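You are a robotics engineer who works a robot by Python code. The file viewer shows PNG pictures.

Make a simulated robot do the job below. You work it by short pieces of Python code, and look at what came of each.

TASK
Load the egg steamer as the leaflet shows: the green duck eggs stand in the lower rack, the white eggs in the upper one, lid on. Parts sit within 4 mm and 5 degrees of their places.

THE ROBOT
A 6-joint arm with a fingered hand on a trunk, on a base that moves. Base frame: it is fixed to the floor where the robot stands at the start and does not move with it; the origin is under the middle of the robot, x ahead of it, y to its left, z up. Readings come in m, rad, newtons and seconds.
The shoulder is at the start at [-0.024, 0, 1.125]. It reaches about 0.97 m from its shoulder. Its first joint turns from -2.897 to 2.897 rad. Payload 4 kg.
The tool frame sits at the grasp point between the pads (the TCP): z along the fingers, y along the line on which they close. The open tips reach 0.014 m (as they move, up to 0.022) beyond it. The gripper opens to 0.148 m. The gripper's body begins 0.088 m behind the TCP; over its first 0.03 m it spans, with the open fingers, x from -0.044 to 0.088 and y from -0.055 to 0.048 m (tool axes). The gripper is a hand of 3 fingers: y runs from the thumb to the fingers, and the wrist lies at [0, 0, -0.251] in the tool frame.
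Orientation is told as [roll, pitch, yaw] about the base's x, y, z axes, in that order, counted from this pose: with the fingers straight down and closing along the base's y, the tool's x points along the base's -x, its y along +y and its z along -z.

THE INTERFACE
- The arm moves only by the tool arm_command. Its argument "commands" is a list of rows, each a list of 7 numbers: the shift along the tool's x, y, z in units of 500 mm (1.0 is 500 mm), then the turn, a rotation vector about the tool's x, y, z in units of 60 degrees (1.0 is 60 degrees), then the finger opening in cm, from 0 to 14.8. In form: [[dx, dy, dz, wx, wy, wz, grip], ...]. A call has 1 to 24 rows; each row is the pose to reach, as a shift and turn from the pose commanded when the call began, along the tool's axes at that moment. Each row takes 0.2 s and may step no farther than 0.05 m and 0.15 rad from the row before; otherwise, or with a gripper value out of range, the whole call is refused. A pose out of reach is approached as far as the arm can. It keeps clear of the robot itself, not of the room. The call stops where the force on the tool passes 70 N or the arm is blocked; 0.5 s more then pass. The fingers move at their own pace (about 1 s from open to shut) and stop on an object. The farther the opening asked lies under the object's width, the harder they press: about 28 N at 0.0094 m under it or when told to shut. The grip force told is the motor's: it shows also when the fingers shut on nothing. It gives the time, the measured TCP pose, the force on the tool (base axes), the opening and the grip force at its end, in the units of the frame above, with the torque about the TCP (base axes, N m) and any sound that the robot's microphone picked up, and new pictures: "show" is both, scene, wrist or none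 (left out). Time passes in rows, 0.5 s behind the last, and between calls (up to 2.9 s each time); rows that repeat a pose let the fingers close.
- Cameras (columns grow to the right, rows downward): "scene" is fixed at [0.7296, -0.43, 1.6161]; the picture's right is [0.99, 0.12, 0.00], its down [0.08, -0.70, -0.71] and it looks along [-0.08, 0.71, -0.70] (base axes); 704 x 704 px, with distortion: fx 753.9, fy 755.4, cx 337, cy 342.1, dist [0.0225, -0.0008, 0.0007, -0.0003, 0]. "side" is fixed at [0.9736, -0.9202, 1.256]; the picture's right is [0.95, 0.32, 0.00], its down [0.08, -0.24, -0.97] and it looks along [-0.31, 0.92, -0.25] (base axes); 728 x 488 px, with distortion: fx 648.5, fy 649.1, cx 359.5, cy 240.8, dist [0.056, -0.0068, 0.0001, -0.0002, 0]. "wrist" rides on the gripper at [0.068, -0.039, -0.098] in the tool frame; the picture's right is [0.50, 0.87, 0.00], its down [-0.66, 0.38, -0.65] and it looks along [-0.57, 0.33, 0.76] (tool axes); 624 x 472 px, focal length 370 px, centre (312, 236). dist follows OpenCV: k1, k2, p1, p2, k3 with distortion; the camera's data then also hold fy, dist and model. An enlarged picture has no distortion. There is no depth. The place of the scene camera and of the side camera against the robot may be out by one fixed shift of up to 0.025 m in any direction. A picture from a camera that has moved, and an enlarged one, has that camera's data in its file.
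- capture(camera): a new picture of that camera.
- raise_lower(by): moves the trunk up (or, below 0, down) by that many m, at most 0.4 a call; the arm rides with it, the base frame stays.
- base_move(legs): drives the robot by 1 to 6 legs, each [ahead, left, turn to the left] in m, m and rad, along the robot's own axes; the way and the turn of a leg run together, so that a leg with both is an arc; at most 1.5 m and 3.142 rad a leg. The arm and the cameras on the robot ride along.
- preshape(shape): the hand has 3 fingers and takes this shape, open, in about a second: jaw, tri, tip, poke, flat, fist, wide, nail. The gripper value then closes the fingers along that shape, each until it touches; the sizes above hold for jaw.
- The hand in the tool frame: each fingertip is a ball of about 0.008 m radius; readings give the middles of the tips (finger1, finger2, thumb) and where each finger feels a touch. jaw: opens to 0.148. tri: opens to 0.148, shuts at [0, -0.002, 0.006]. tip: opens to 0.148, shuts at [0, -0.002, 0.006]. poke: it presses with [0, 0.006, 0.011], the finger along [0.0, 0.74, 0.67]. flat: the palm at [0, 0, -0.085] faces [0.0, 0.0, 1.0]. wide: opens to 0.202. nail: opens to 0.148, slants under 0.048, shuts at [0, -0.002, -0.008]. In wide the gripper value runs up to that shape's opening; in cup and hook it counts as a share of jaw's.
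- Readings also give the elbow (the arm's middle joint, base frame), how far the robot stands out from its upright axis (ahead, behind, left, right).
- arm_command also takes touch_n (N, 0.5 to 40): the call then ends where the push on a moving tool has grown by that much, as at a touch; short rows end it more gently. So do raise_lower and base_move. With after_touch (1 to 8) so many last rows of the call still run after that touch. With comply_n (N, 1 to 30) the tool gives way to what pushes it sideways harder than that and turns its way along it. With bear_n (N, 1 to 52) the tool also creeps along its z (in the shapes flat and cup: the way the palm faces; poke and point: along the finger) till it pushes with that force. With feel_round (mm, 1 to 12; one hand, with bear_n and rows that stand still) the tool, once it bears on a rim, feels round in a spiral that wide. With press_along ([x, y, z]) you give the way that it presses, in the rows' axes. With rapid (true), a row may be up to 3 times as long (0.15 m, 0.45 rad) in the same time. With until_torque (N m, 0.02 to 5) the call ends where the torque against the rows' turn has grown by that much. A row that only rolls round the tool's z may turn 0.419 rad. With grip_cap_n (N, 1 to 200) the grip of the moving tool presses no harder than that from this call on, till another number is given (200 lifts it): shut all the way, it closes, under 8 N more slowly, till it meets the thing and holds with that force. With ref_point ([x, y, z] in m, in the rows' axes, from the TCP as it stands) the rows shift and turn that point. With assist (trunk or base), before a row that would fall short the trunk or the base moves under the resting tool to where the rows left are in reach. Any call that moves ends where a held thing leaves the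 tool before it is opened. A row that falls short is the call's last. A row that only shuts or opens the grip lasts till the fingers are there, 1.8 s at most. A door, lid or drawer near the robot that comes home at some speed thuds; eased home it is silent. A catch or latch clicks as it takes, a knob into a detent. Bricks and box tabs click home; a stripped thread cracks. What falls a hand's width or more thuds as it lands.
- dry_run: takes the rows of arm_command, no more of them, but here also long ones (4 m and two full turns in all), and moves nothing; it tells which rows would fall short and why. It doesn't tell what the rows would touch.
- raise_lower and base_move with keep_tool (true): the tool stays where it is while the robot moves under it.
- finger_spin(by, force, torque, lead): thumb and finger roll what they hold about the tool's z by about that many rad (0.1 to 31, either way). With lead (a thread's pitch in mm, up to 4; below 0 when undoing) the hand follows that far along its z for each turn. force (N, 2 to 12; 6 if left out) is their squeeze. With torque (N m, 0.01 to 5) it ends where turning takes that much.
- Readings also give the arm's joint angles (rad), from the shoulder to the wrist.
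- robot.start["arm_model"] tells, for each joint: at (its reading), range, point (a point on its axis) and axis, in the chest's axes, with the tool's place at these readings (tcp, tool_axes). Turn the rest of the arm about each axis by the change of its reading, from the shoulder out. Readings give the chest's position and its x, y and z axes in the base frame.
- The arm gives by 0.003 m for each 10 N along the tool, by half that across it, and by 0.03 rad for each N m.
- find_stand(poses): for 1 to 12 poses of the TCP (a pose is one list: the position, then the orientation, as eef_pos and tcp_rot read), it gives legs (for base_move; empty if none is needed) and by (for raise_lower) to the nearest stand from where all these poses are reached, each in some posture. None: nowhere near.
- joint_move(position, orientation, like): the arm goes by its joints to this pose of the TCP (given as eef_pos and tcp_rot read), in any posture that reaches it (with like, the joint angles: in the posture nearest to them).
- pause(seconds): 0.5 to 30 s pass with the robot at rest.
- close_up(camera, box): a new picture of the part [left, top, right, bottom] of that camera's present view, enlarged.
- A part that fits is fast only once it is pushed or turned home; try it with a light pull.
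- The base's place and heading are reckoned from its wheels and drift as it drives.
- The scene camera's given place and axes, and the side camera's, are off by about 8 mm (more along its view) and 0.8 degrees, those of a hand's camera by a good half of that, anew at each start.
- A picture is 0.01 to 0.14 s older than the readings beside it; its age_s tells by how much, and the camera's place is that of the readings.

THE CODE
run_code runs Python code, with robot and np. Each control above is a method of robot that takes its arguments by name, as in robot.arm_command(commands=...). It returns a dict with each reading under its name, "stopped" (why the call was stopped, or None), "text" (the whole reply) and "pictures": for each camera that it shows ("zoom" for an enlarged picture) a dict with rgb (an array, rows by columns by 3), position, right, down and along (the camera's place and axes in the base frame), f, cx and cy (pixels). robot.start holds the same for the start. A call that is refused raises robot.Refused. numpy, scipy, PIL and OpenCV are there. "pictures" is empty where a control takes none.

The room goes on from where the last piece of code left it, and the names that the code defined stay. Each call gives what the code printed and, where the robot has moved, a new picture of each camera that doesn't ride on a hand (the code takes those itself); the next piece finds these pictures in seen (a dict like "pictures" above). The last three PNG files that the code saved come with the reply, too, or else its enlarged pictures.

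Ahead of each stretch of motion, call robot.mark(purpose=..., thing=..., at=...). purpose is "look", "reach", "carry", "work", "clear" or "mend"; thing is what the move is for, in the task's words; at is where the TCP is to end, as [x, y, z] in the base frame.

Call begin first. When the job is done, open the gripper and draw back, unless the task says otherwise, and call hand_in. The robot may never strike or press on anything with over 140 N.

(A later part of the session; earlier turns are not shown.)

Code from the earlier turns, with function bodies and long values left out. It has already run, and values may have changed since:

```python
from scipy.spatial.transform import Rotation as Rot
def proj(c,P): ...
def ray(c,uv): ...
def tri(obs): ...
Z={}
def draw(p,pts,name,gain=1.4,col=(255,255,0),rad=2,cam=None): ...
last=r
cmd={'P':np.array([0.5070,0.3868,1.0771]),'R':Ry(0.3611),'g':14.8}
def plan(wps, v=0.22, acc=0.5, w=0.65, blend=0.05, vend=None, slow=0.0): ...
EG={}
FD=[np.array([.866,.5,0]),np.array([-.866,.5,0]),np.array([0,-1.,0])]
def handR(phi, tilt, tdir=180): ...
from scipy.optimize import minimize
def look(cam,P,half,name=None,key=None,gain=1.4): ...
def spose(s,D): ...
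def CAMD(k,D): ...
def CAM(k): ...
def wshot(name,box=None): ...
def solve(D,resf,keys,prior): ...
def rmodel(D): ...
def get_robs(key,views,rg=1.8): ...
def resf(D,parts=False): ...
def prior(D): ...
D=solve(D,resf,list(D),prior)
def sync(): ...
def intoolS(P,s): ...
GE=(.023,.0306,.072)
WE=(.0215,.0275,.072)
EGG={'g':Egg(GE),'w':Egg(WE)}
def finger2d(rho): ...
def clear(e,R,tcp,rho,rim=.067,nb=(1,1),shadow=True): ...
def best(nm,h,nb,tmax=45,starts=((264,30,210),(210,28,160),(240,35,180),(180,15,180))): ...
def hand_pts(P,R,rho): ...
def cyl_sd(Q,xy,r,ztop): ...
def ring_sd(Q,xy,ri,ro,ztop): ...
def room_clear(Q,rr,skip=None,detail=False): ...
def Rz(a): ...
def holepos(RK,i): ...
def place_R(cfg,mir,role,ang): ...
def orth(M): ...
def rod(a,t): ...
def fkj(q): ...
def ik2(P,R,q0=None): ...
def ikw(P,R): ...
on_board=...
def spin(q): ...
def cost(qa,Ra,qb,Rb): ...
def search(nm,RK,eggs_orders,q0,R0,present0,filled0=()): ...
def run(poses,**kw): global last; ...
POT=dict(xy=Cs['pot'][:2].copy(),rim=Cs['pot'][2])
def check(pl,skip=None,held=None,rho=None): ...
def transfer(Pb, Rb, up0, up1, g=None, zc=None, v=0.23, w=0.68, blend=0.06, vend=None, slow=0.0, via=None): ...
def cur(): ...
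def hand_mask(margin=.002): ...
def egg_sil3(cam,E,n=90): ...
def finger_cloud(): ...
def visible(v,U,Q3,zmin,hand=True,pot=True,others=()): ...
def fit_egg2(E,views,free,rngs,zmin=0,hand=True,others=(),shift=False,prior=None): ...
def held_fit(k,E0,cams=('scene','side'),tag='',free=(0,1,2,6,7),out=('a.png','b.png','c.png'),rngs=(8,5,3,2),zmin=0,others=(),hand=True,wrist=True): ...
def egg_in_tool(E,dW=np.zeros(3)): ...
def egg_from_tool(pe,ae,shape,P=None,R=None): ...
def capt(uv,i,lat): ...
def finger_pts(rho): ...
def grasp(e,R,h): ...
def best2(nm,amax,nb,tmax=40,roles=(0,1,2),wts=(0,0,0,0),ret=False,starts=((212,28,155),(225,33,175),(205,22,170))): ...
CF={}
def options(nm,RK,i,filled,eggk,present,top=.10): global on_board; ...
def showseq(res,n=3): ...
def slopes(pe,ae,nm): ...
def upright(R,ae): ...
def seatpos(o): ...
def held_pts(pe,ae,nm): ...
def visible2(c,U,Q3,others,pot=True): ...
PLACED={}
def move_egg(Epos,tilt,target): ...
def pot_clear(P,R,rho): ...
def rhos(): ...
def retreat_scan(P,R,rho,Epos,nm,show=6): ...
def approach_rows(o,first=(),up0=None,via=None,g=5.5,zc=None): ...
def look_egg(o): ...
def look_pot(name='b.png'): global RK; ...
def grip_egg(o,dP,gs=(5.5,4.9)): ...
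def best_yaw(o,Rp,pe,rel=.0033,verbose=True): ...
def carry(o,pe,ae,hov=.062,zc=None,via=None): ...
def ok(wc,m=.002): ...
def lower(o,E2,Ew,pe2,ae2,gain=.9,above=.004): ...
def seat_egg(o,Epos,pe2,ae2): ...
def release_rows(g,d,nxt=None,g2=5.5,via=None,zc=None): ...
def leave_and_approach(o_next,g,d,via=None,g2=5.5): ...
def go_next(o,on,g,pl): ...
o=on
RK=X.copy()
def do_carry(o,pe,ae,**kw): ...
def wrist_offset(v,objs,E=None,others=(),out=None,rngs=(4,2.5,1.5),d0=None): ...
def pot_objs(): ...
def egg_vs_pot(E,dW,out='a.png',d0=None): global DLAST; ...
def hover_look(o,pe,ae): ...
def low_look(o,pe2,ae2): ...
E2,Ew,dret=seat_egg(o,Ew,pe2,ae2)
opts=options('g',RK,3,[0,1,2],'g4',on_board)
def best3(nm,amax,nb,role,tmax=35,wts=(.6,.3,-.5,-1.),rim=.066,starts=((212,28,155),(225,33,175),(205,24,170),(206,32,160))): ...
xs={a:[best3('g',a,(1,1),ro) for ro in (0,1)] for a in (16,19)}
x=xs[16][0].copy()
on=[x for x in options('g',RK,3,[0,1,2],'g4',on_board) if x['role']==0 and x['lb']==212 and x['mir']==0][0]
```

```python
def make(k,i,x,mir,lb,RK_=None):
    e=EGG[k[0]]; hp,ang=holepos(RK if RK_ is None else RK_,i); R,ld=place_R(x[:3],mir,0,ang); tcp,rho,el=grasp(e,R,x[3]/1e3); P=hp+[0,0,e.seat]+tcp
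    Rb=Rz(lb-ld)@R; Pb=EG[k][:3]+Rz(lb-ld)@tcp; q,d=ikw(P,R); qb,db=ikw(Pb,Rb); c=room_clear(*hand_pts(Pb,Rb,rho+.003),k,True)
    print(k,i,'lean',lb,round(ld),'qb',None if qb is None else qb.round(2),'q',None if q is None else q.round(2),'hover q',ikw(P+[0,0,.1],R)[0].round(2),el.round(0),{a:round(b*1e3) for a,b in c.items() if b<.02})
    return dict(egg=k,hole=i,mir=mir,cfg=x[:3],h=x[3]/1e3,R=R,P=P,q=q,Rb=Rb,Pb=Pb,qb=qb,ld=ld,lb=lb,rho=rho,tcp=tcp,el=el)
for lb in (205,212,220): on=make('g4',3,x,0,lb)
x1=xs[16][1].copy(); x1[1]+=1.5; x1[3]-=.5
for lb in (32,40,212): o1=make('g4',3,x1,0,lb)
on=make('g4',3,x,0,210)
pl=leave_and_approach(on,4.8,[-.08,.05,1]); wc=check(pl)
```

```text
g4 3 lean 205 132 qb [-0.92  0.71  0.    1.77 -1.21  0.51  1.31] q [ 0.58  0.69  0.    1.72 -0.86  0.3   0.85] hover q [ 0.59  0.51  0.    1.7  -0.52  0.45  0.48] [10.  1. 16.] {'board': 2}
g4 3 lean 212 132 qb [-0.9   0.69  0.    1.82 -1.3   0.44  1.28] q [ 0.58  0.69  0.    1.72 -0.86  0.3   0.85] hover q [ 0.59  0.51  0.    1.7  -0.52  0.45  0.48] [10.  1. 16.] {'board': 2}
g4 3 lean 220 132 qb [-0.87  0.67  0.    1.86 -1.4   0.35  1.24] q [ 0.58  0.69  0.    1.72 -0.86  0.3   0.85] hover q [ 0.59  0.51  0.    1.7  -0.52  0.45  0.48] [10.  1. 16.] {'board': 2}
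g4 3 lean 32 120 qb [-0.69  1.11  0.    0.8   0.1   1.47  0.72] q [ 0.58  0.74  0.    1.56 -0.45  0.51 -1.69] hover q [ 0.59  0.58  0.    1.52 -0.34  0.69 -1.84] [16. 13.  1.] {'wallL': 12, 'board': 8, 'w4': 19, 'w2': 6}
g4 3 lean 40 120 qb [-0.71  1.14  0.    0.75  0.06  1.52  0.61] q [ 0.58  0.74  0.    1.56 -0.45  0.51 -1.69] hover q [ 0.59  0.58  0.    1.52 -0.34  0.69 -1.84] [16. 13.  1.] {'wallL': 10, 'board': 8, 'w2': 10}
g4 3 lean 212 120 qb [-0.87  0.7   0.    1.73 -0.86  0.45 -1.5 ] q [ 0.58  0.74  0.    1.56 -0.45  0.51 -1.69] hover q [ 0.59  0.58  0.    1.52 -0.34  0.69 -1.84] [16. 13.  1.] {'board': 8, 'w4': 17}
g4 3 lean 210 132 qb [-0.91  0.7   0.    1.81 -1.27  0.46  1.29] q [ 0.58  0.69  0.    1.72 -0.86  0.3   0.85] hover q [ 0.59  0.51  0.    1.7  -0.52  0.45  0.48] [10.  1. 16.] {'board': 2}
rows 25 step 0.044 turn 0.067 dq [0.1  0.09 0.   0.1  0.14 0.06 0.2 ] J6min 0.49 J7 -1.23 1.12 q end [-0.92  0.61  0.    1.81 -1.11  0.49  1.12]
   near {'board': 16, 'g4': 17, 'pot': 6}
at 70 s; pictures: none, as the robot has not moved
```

```python
def leave_rows(g,d,pre,Rb,zpre=.975,via=None,g2=5.5,zc=None,nmax=24):
    P0,R0=cmd['P'].copy(),cmd['R']; d=np.array(d,float)
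    rows=[(P0+d*s,R0,g) for s in (.002,.007)]; P1=rows[-1][0]; keep=dict(cmd); cmd.update(P=P1)
    zc=zc or max(POT['rim']+.07,.985); xy=P1[:2]+d[:2]*.02
    wps=[(np.r_[xy,P1[2]+.02],R0,None),(np.r_[xy,zc],R0,None)]+(via or [])+[(np.r_[pre[:2],zpre],Rb,None),(pre,Rb,None)]
    for v in (.22,.23,.238,.245):
        pl=plan(wps,v=v,w=v*3,blend=[.008,.05]+[.1]*len(via or [])+[.04])
        if len(pl)+2<=nmax: break
    cmd.update(keep)
    return rows+[(P,R,g if (P[2]<POT['rim']+.045 and np.linalg.norm(P[:2]-POT['xy'])<.13) else g2) for P,R,_ in pl]
def leave_and_approach(on,g,d,**kw): return leave_rows(g,d,on['Pb']+[0,0,.045],on['Rb'],**kw)
pl=leave_and_approach(on,4.8,[-.08,.05,1]); wc=check(pl); ok(wc,0)
r=go_next(o,on,4.8,pl); o=on
dP=look_egg(o); X=look_pot()
```

```text
rows 24 step 0.048 turn 0.074 dq [0.1  0.09 0.   0.11 0.14 0.06 0.2 ] J6min 0.49 J7 -1.23 1.12 q end [-0.92  0.61  0.    1.81 -1.11  0.49  1.12]
   near {'board': 16, 'g4': 17, 'pot': 6}
t 70.9 stop None pos [0.6734, -0.0268, 0.8838] rot [-0.546, 0.083, -0.194] F [0.4, 0.5, 0.8] T [0.01, 0.01, 0.01] open 0.0461 gf 0.0
   mean force: [0.49, -0.05, 0.2] | fingertips: [[0.0277, 0.0147, 0.0062], [-0.0268, 0.0153, 0.0056], [-0.0003, -0.032, 0.0058]] | joint angles: [0.503, 0.805, 0.0, 1.463, -0.595, 0.962, -1.143] | joints allow a turn about the tool's z of: [4.014, -1.745]
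   err [ 0.0004 -0.0006 -0.0001] [0.0012 0.0036 0.0042]
t 76.1 stop None pos [0.3915, 0.725, 0.9224] rot [0.443, -0.271, -0.535] F [0.7, 0.2, -0.5] T [-0.01, 0.0, -0.03] open 0.0538 gf 0.1
   fingertips: [[0.0305, 0.0174, 0.0061], [-0.0308, 0.0185, 0.0057], [0.0005, -0.0347, 0.0062]] | joint angles: [-0.916, 0.602, 0.0, 1.806, -1.098, 0.497, 1.105] | joints allow a turn about the tool's z of: [1.92, -4.014]
   err [ 0.0005 -0.      0.0024] [-0.0005  0.0016 -0.0021]
g4 seen off by [-0.0032 -0.0007 -0.0005] state-cmd [0.0002 0.0001 0.0024] rot [-0.0003  0.0015 -0.0011] -> correction [-0.0034 -0.0009 -0.0029] res 0.09 69
rim [0.6996 0.0045] 0.19
 egg 0 [0.7304 0.0427 0.8731] tilt [ 0.5 -0.9] [0.2 0.3] 0.06 73
 egg 1 [0.6617 0.0361 0.8728] tilt [-0.   0.4] [0.2 0.3] 0.08 67
 egg 2 [ 0.6684 -0.0328  0.8728] tilt [-0.7 -0.2] [0.4 0.4] 0.1 58
fit [0.6995 0.0051 0.8525] tilt deg [0. 0.] yaw 50.88 res 0.1 28
at 76 s; pictures: scene, side, a.png, b.png
```

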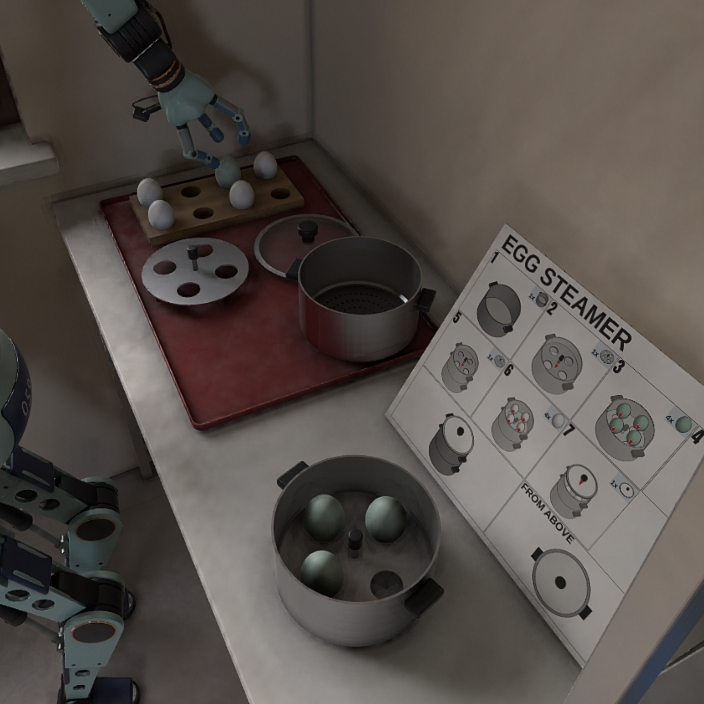

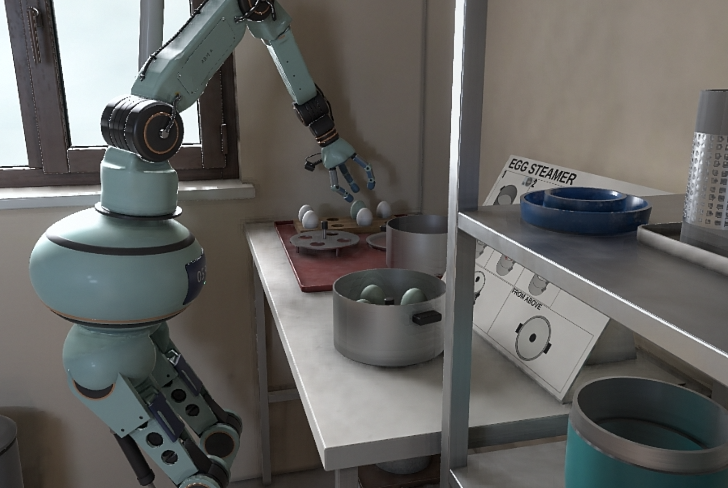

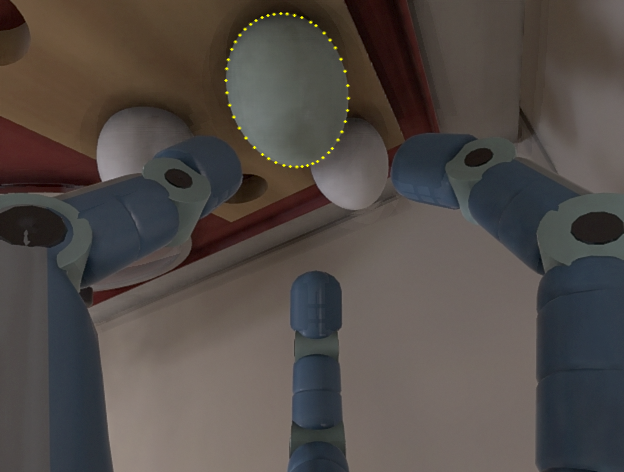

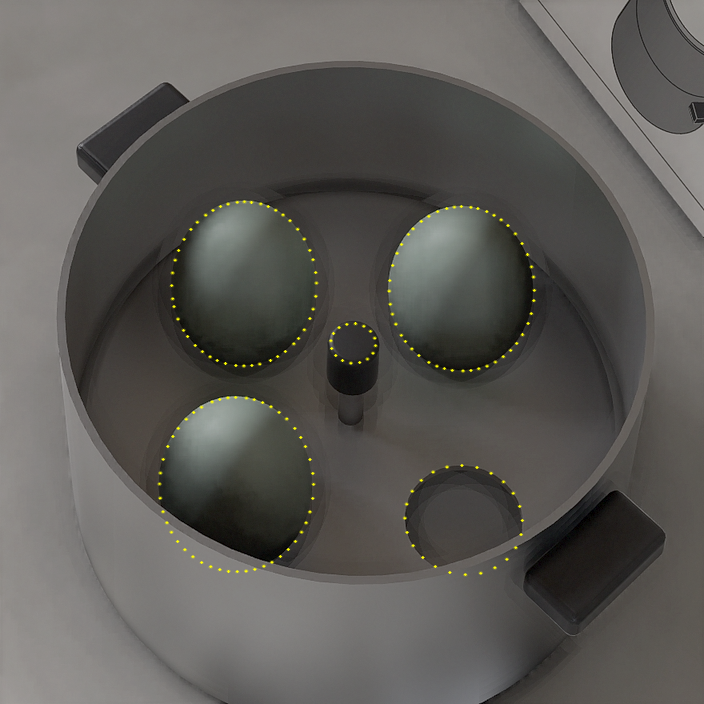

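```python
RK=X.copy()
t='w%.1f'%last['t']
for k in ('g4','w2','w4'):
    E0=np.r_[EG[k][:3],(GE if k[0]=='g' else WE),0,0]
    E,_,obs,e_,sd=fit_egg2(E0,[t],(0,1,2),(7,4,2),zmin=.846,others=[EG[j] for j in on_board if j!=k and k!='g4']); print(k,E[:3]-EG[k][:3],round(e_,2),obs[0][1].sum(),sd,'ray',ray(CAM(t),proj(CAM(t),E[:3]))[0])
P,R=cur(); Q,rr=finger_cloud()
look('scene',P,60,key='sx'); look('side',P,61,key='dx')
def caps(P,R):
    Q,_=finger_pts(rhos()); out=[]
    for i in range(3):
        n=np.cross([0,0,1],FD[i])
        for j,l in ((4,.0087),(12,.0095)): out+=[Q[20*i+j]+n*l,Q[20*i+j]-n*l]
    return np.array(out)@R.T+P
draw(Z['sx'],caps(P,R),'a.png',cam=CAM('sx'),rad=1.5); draw(Z['dx'],caps(P,R),'b.png',cam=CAM('dx'),rad=1.5)
```

```text
g4 [-0.003  -0.0007 -0.0007] 0.07 70 [0.0001 0.     0.0001] ray [ 0.7096  0.1714 -0.6835]
w2 [-0.0037 -0.0005 -0.0004] 0.1 15 [0.0007 0.0003 0.0006] ray [ 0.7895 -0.186  -0.585 ]
w4 [-0.0033 -0.0006 -0.0007] 0.07 53 [0.0004 0.0002 0.0002] ray [ 0.8022  0.3032 -0.5144]
at 76 s; pictures: a.png, b.png
```

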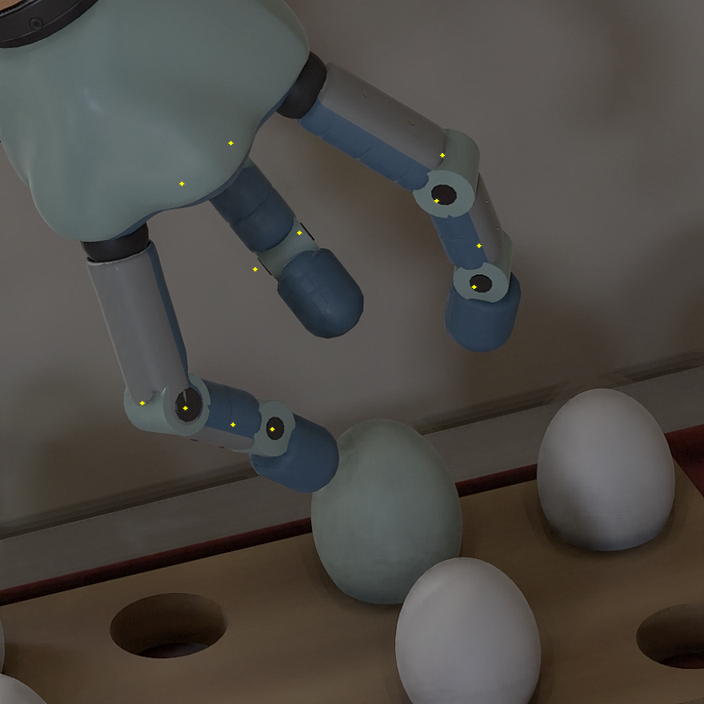

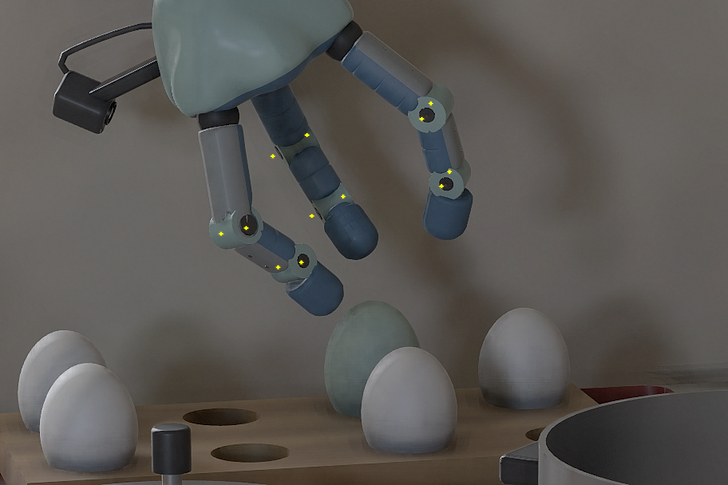

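```python
pe,ae=grip_egg(o,np.array([-.0024/.8,-.0006/.8,-.0027/.7]))
```

```text
gaps [(14.0, 35.8), (8.4, 31.2), (5.0, 20.0), (4.2, 8.1), (1.1, 3.5)]
t 78.4 stop None pos [0.3891, 0.7252, 0.8743] rot [0.443, -0.271, -0.534] F [0.4, 0.6, 0.6] T [-0.01, 0.0, 0.0] open 0.0413 gf 7.3
   mean force: [-0.05, -0.11, 0.37] | fingertips: [[0.0255, 0.0139, 0.0059], [-0.023, 0.0137, 0.0047], [0.0003, -0.0277, 0.0054]] | touch: [[0.0206, 0.0117, 0.0074], [-0.0192, 0.0111, 0.0066], [-0.0004, -0.0221, 0.0076]] | joint angles: [-0.909, 0.696, 0.0, 1.806, -1.269, 0.457, 1.292] | joints allow a turn about the tool's z of: [1.745, -4.189]
   err [0.0005 0.0008 0.002 ] [-0.0005  0.0016 -0.0011]
g4 egg [0.3939 0.7288 0.8653] tilt [ 0.2 -1.5] +- [0.1 0.2] wrist shift [0.0031 0.0004 0.0006] res 0.17 [51, 41, 33]
moved [-0.0002 -0.0001  0.0002] in tool [ 0.0033 -0.0003  0.0099] [-0.2466  0.4011 -0.8822] planned [0.0021 0.0003 0.0109] [-0.2688  0.414  -0.8697]
touch off surface [-0.0017  0.0016 -0.0015] slopes [ 7. -2. 15.]
at 78 s; pictures: scene, side, a.png, b.png, c.png
```

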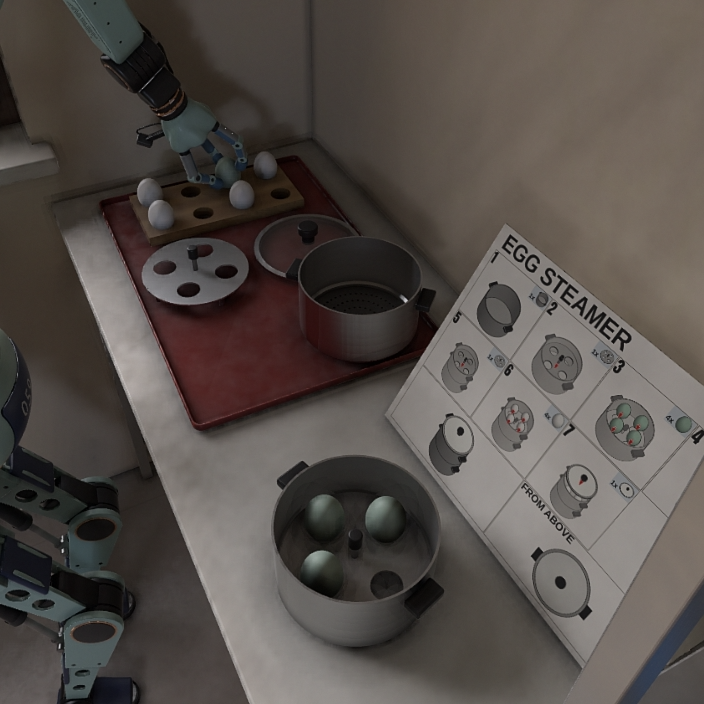

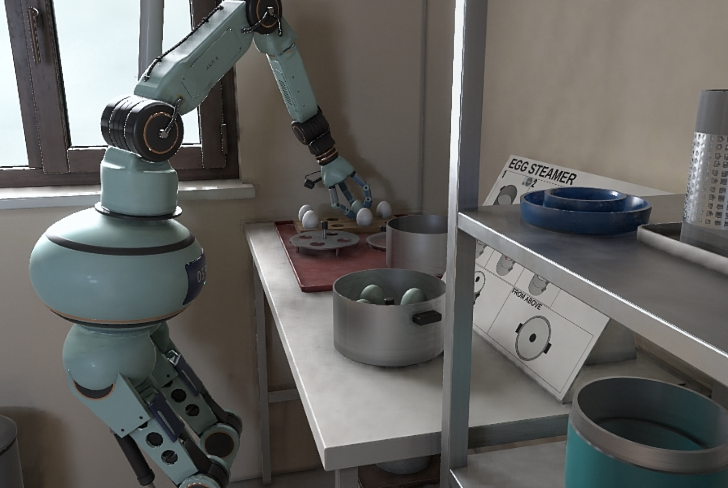

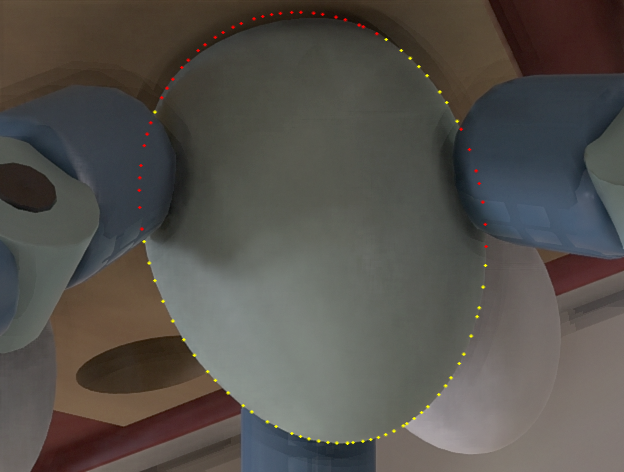

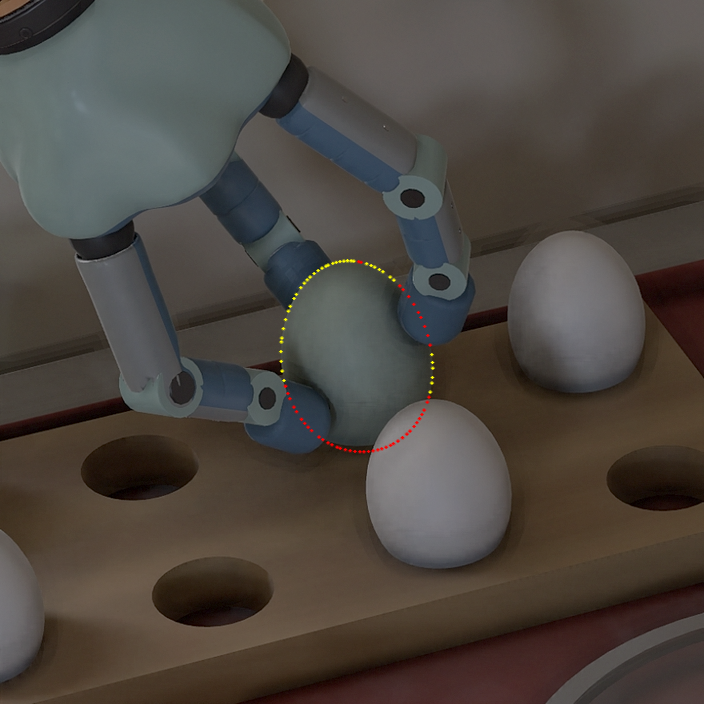

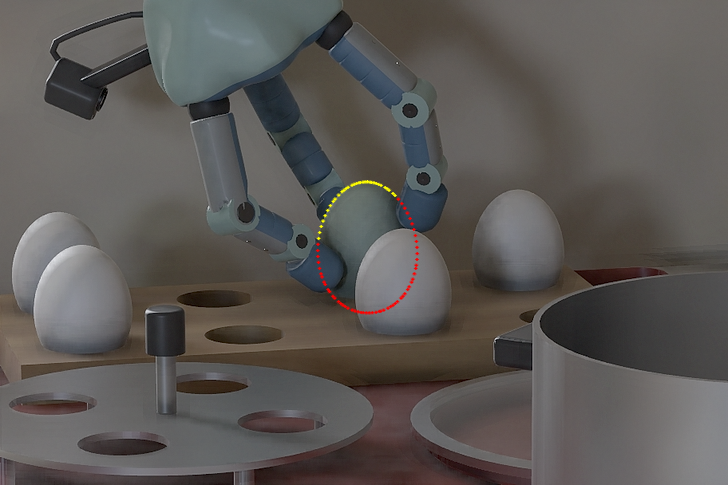

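```python
t='%.1f'%last['t']; P,R=cur(); Eg=np.array([.3939,.7288,.8653])
cp=[tri([(CAM('s'+t),a),(CAM('d'+t),b)]) for a,b in (((181,386),(246,212)),((267,398),(301,241)),((412,198),(410,110)),((439,282),(424,178)))]
model=caps(np.zeros(3),np.eye(3))
for (p,e_) in cp:
    q=R.T@(p-Eg)+pe; j=np.argmin(np.linalg.norm(model-q,axis=1)); print(q,model[j],'seen-model',q-model[j],np.round(e_,4))
```

```text
[-0.0069 -0.056  -0.0444] [-0.0095 -0.0565 -0.0437] seen-model [ 0.0026  0.0005 -0.0007] [0.0002 0.0002]
[-0.0069 -0.0378 -0.0168] [-0.0087 -0.0369 -0.0155] seen-model [ 0.0018 -0.0009 -0.0013] [0.0001 0.0001]
[-0.0509  0.0193 -0.0443] [-0.0524  0.0193 -0.044 ] seen-model [ 0.0015  0.0001 -0.0003] [0.0001 0.0001]
[-0.0412  0.0142 -0.0124] [-0.042   0.0142 -0.012 ] seen-model [ 0.0008  0.     -0.0004] [0.0003 0.0003]
at 78 s; pictures: none, as the robot has not moved
```

```python
bias=np.array([-.0014,.0001,.0005]); D['w']=D['w']+np.r_[bias,0,0,0]; pe=pe+bias
def carry(o,pe,ae,hov=.062,zc=None,via=None):
    Rp=upright(o['R'],ae); Rp=Rz(best_yaw(o,Rp,pe))@Rp; Pp=seatpos(o)-Rp@pe; H_=Pp+[0,0,hov]; zc=zc or max(Pp[2]+.108,POT['rim']+.072)
    Pa,Ra=cmd['P'],cmd['R']
    wps=[(np.r_[Pa[:2],.985],Ra,None)]+(via or [])+[(np.r_[H_[:2],zc],Rp,None),(H_,Rp,None)]
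    for v in (.2,.21,.22,.23,.24):
        pl=[(P,R,0.) for P,R,_ in plan(wps,v=v,acc=.35 if v<.215 else .42,w=v*3.05,blend=[.06]+[.1]*len(via or [])+[.03])]
        if len(pl)<=24: break
    wc=check(pl,skip=o['egg'],held=held_pts(pe,ae,o['egg'][0]),rho=.029); return pl,wc
E2,Ew,pe2,ae2=do_carry(o,pe,ae)
```

```text
yaw 0.0 held {'wall': 3.3, 'knob': 0.8, 'floor': 4.0, 'egg0': 15.3, 'egg1': 9.1, 'egg2': 2.4} open {'wall': 0.6, 'knob': 1.5, 'floor': 2.8, 'egg0': 15.5, 'egg1': 8.2, 'egg2': 1.5}
rows 24 step 0.045 turn 0.078 dq [0.11 0.09 0.   0.11 0.13 0.05 0.14] J6min 0.31 J7 0.42 1.29 q end [ 0.6   0.58  0.    1.7  -0.53  0.39  0.49]
   near {'board': -1, 'w2': 29, 'ins': 25, 'pot': 17}
t 83.6 stop None pos [0.7328, -0.0229, 0.9439] rot [0.424, -0.247, -1.882] F [0.1, 0.5, -0.3] T [-0.02, -0.03, 0.02] open 0.0417 gf 7.8
   fingertips: [[0.0259, 0.0139, 0.005], [-0.023, 0.0137, 0.0047], [0.0004, -0.027, 0.0043]] | touch: [[0.0196, 0.0123, 0.0065], [-0.0189, 0.0112, 0.006], [0.0003, -0.0223, 0.0072]] | joint angles: [0.595, 0.576, 0.0, 1.7, -0.522, 0.391, 0.49] | joints allow a turn about the tool's z of: [2.443, -3.491]
   err [-0.0009  0.0011 -0.0007] [0.0029 0.0019 0.0022]
g4 egg [ 0.7373 -0.0262  0.9335] tilt [-1.1 -0. ] +- [0.1 0.1] wrist shift [ 0.0001 -0.0014 -0.0006] res 0.38 [70, 75, 60]
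in tool [ 0.0022 -0.0003  0.0106] [-0.2282  0.395  -0.8899]
wrist offset [-0.0008 -0.0007  0.0012  0.0053 -0.0029 -0.0015] res 0.16 inliers 54 [17, 11, 39]
egg by wrist+pot [ 0.7365 -0.0253  0.9349] by fixed [ 0.7373 -0.0262  0.9335]
target [ 0.7375 -0.0258  0.8728]
at 84 s; pictures: scene, side, b.png, c.png, a.png
```

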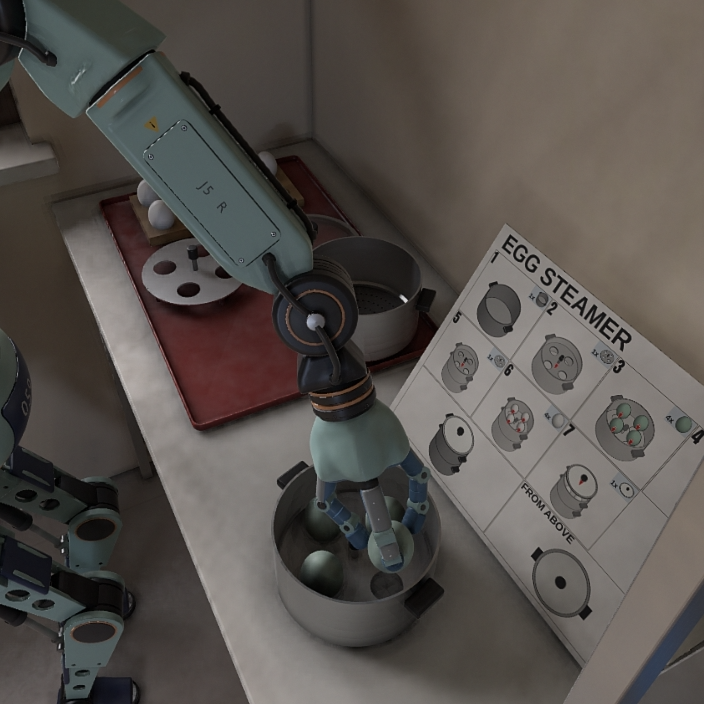

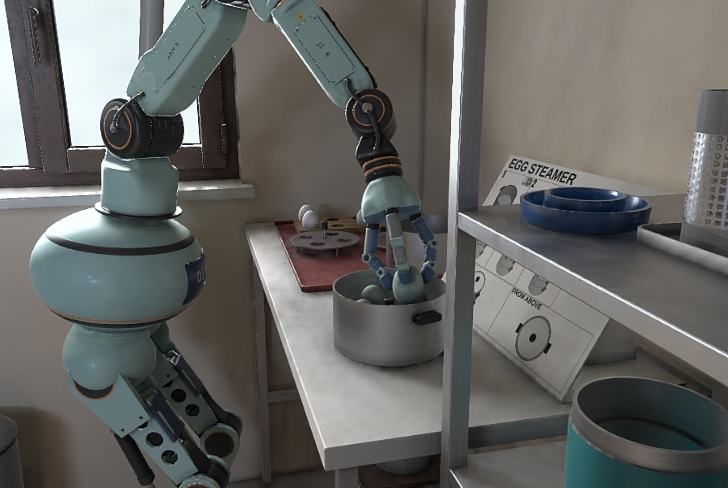

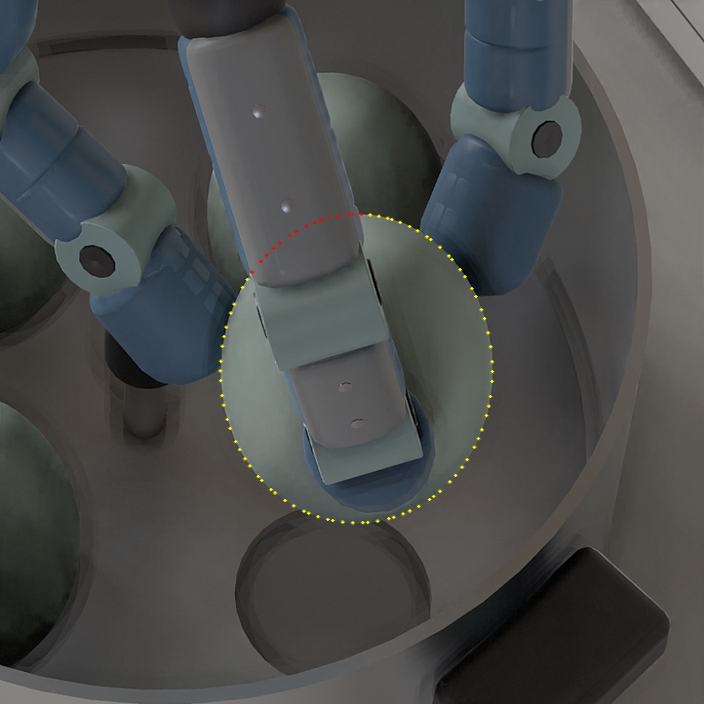

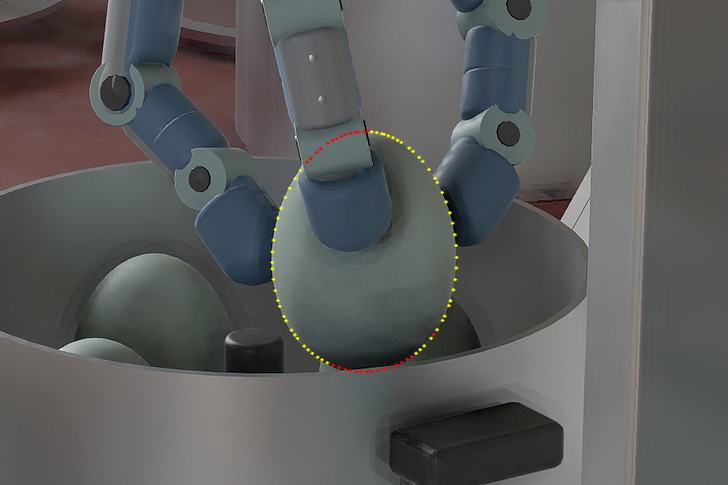

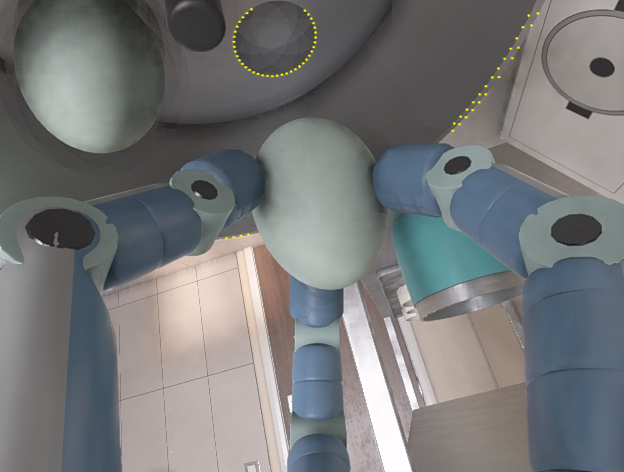

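```python
def cam_clear(P,R):
    u=np.array([.866,-.5,0]);n=np.array([.5,.866,0]); pts=[]
    C=np.array([(.1053,-.1176),(.0894,-.1017),(.074,-.116),(.091,-.133),(.1053,-.1176)])
    for a,b in zip(C[:-1],C[1:]):
        for s in np.linspace(0,1,6):
            for l in np.linspace(-.014,.014,5): c=a+(b-a)*s; pts.append(u*c[0]+[0,0,c[1]]+n*l)
    return ring_sd(np.array(pts)@R.T+P,POT['xy'],.0859,.0885,POT['rim']).min()
Epos=(Ew+2*E2[:3])/3; dR=Rot.from_rotvec([-E2[6]*.5,-E2[7]*.5,0]).as_matrix(); Rp=dR@cur()[1]; dy=best_yaw(o,Rp,pe2)
dR=Rz(dy)@dR; print('camera',cam_clear(seatpos(o)-dR@cur()[1]@pe2,dR@cur()[1]))
tgt=seatpos(o)+[0,0,.008]; Pq=tgt+dR@(cmd['P']-Epos); Rq=dR@cmd['R']; h0=cmd['P'][2]-Pq[2]
r=run([(Pq+[0,0,z],Rq,0.) for z in np.linspace(h0-.005,0,10)],touch_n=2.5)
E2,Ew,pe2,ae2=low_look(o,pe2,ae2)
```

```text
yaw -0.5 held {'wall': 3.0, 'knob': 0.8, 'floor': 4.7, 'egg0': 16.1, 'egg1': 9.7, 'egg2': 2.8} open {'wall': 0.3, 'knob': 1.4, 'floor': 3.5, 'egg0': 16.4, 'egg1': 8.8, 'egg2': 1.8}
camera 0.015400285419357477
t 86.1 stop None pos [0.734, -0.0239, 0.891] rot [0.422, -0.243, -1.889] F [1.1, -0.3, 0.3] T [0.0, 0.02, -0.02] open 0.0417 gf 7.3
   fingertips: [[0.0259, 0.0139, 0.005], [-0.0242, 0.0143, 0.0052], [0.0004, -0.027, 0.0043]] | touch: [[0.0204, 0.012, 0.0066], [-0.0188, 0.0113, 0.0058], [0.0003, -0.0218, 0.0072]] | joint angles: [0.592, 0.674, 0.0, 1.698, -0.654, 0.312, 0.648] | joints allow a turn about the tool's z of: [2.269, -3.665]
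   err [-0.0002  0.0002 -0.0005] [-0.0021  0.0021  0.0034]
g4 egg [ 0.7382 -0.0262  0.8811] tilt [1.7 0.9] +- [0.3 0.2] wrist shift [0. 0. 0.] res 0.28 [74]
in tool [ 0.0017 -0.      0.0112] [-0.26    0.4177 -0.8706]
wrist offset [-0.0016 -0.003   0.0003  0.0018 -0.0022 -0.0011] res 0.44 inliers 41 [32, 32, 10]
egg by wrist+pot [ 0.7367 -0.0292  0.8813] by fixed [ 0.7382 -0.0262  0.8811]
target [ 0.7375 -0.0258  0.8728]
at 86 s; pictures: scene, side, b.png, a.png, c.png
```

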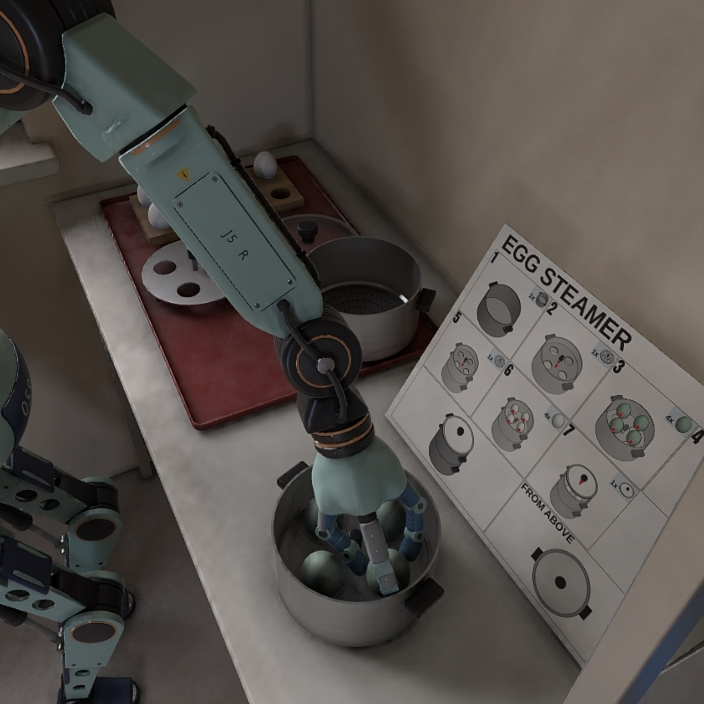

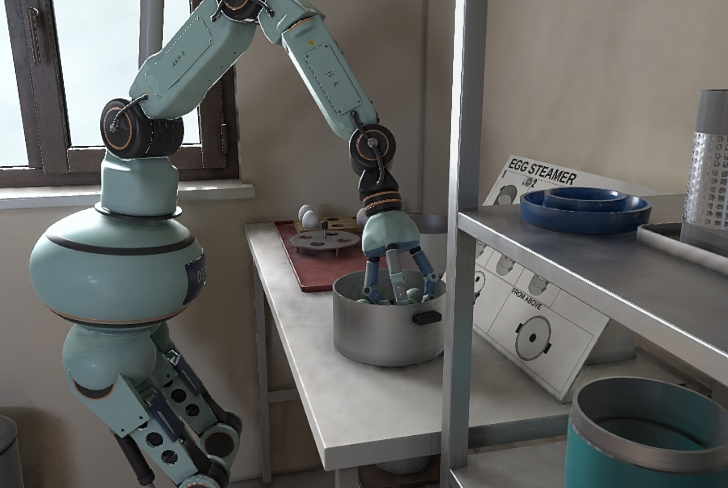

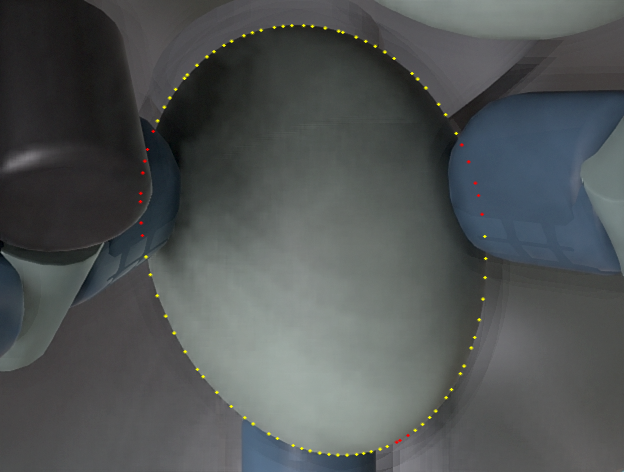

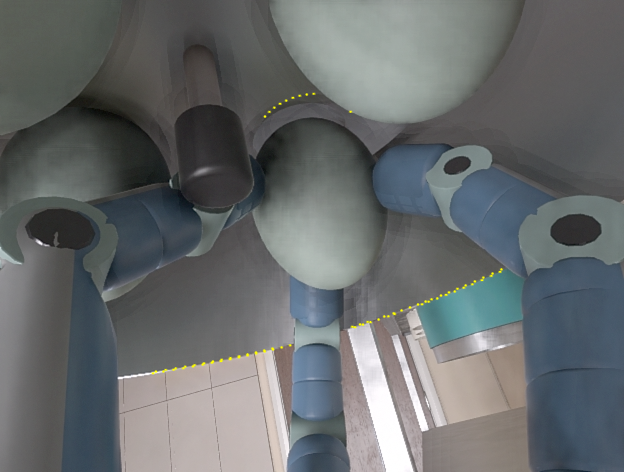

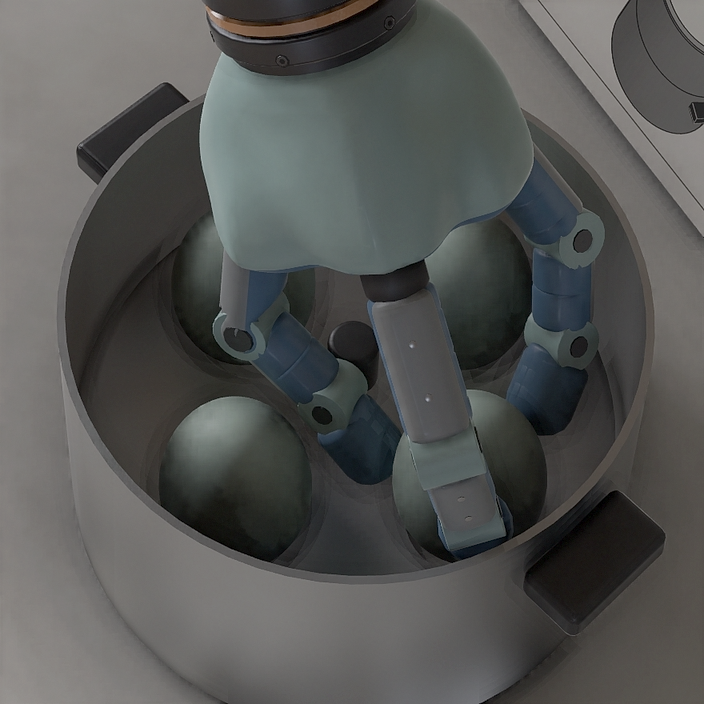

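```python
PLACED[0][:2]=[.7304,.0427];PLACED[1][:2]=[.6617,.0361];PLACED[2][:2]=[.6684,-.0328]
def by_neighbours(E):
    t='w%.1f'%last['t']; ds=[]
    for i,En in PLACED.items():
        F,_,obs,e_,sd=fit_egg2(En,[t],(0,1,2),(8,4,2),zmin=RK[2]+.002,others=[E]+[PLACED[j] for j in PLACED if j!=i]); print(' nb',i,En[:3]-F[:3],round(e_,2),obs[0][1].sum(),sd)
by_neighbours(E2)
Es,_=held_fit('g4',np.r_[E2[:6],0,0],tag='b',wrist=False,free=(0,1,2),others=list(PLACED.values()),zmin=RK[2]+.003,out=('a.png','b.png'),rngs=(4,4,3,2))
print('state-cmd',cur()[0]-cmd['P'],'expected',tgt)
```

```text
nb 0 [-0.0008  0.0002 -0.0001] 0.11 36 [0.0001 0.0001 0.0001]
 nb 1 [-0.0007 -0.0005 -0.001 ] 0.1 15 [0.0002 0.0008 0.0008]
 nb 2 [-0.0002 -0.0018 -0.0019] 0.08 14 [0.0001 0.0009 0.0005]
g4 egg [ 0.7379 -0.0263  0.8806] tilt [0. 0.] +- [0. 0.] wrist shift [0. 0. 0.] res 0.15 [50, 11]
state-cmd [-0.0001 -0.     -0.    ] expected [ 0.7375 -0.0258  0.8808]
at 86 s; pictures: a.png, b.png
```

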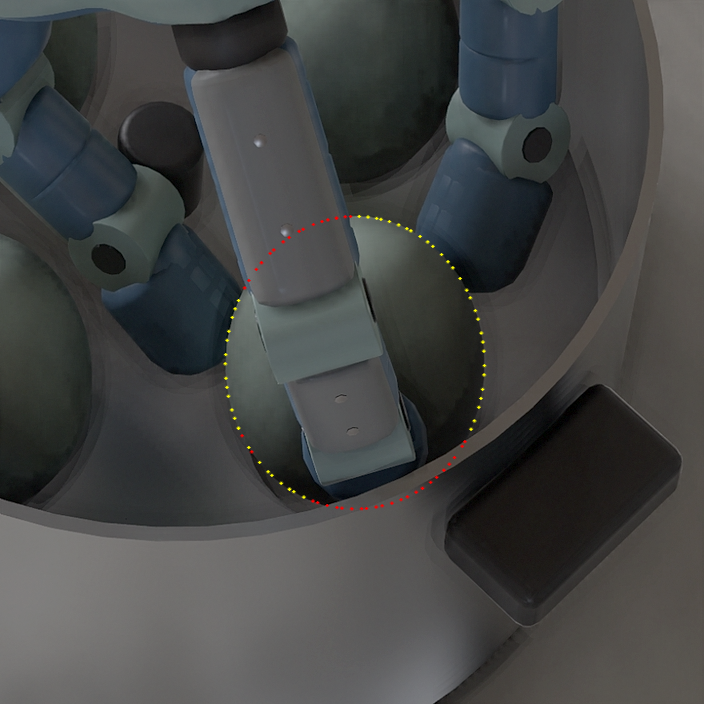

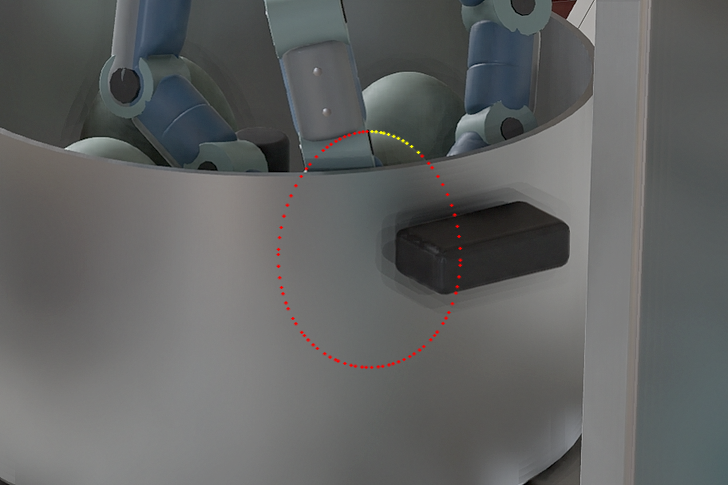

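```python
E2,Ew,dret=seat_egg(o,np.array([.7377,-.0262,.8807]),pe2,ae2)
Es,_=held_fit('g4',np.r_[seatpos(o),GE,0,0],tag='b',wrist=False,free=(0,1,2),others=list(PLACED.values()),zmin=RK[2]+.003,out=('a.png','c.png'),rngs=(4,4,3,2))
```

```text
t 88.0 stop stopped in row 7: the force on the tool changed by as much as was asked; the commanded pose now lies on the row's line, as far along as the tool got pos [0.7341, -0.0233, 0.883] rot [0.422, -0.243, -1.889] F [0.1, 0.0, -0.4] T [0.0, 0.01, 0.01] open 0.0411 gf 7.9
   fingertips: [[0.0237, 0.0142, 0.0041], [-0.0235, 0.0129, 0.0063], [0.0003, -0.0264, 0.006]] | touch: [[0.02, 0.012, 0.0054], [-0.0189, 0.0117, 0.0059], [-0.0006, -0.0216, 0.0082]] | joint angles: [0.59, 0.689, 0.0, 1.7, -0.686, 0.302, 0.682] | joints allow a turn about the tool's z of: [2.269, -3.665] | stopped in row 7: the force on the tool changed by as much as was asked; the commanded pose now lies on the row's line, as far along as the tool got
   err [0.0001 0.0004 0.    ] [-0.0021  0.0021  0.0034]
stopped at [ 0.      0.     -0.0006]
g4 egg [ 0.7366 -0.0231  0.8736] tilt [6.3 0.4] +- [0.7 0.3] wrist shift [0. 0. 0.] res 0.21 [42]
in tool [ 0.0036 -0.0012  0.0094] [-0.3359  0.422  -0.8421]
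wrist offset [-0.0008  0.0008  0.0008 -0.0002  0.0007 -0.0001] res 0.44 inliers 39 [33, 36]
egg by wrist+pot [ 0.7357 -0.0223  0.8744] by fixed [ 0.7366 -0.0231  0.8736]
target [ 0.7375 -0.0258  0.8728]
{'wall': -2.4, 'knob': 2.7, 'floor': 2.6, 'egg0': 18.3, 'egg1': 10.2, 'egg2': 0.5}
  dir [-0.6  0.4] room -1.1 egg 0.0
  dir [-0.7  0.5] room -1.1 egg 0.0
  dir [-0.5  0.4] room -1.2 egg 0.2
  dir [-0. -0.] room -2.4 egg -0.5
g4 egg [ 0.7373 -0.0263  0.8728] tilt [0. 0.] +- [0. 0.] wrist shift [0. 0. 0.] res 0.35 [47, 3]
at 88 s; pictures: scene, side, b.png, a.png, c.png
```

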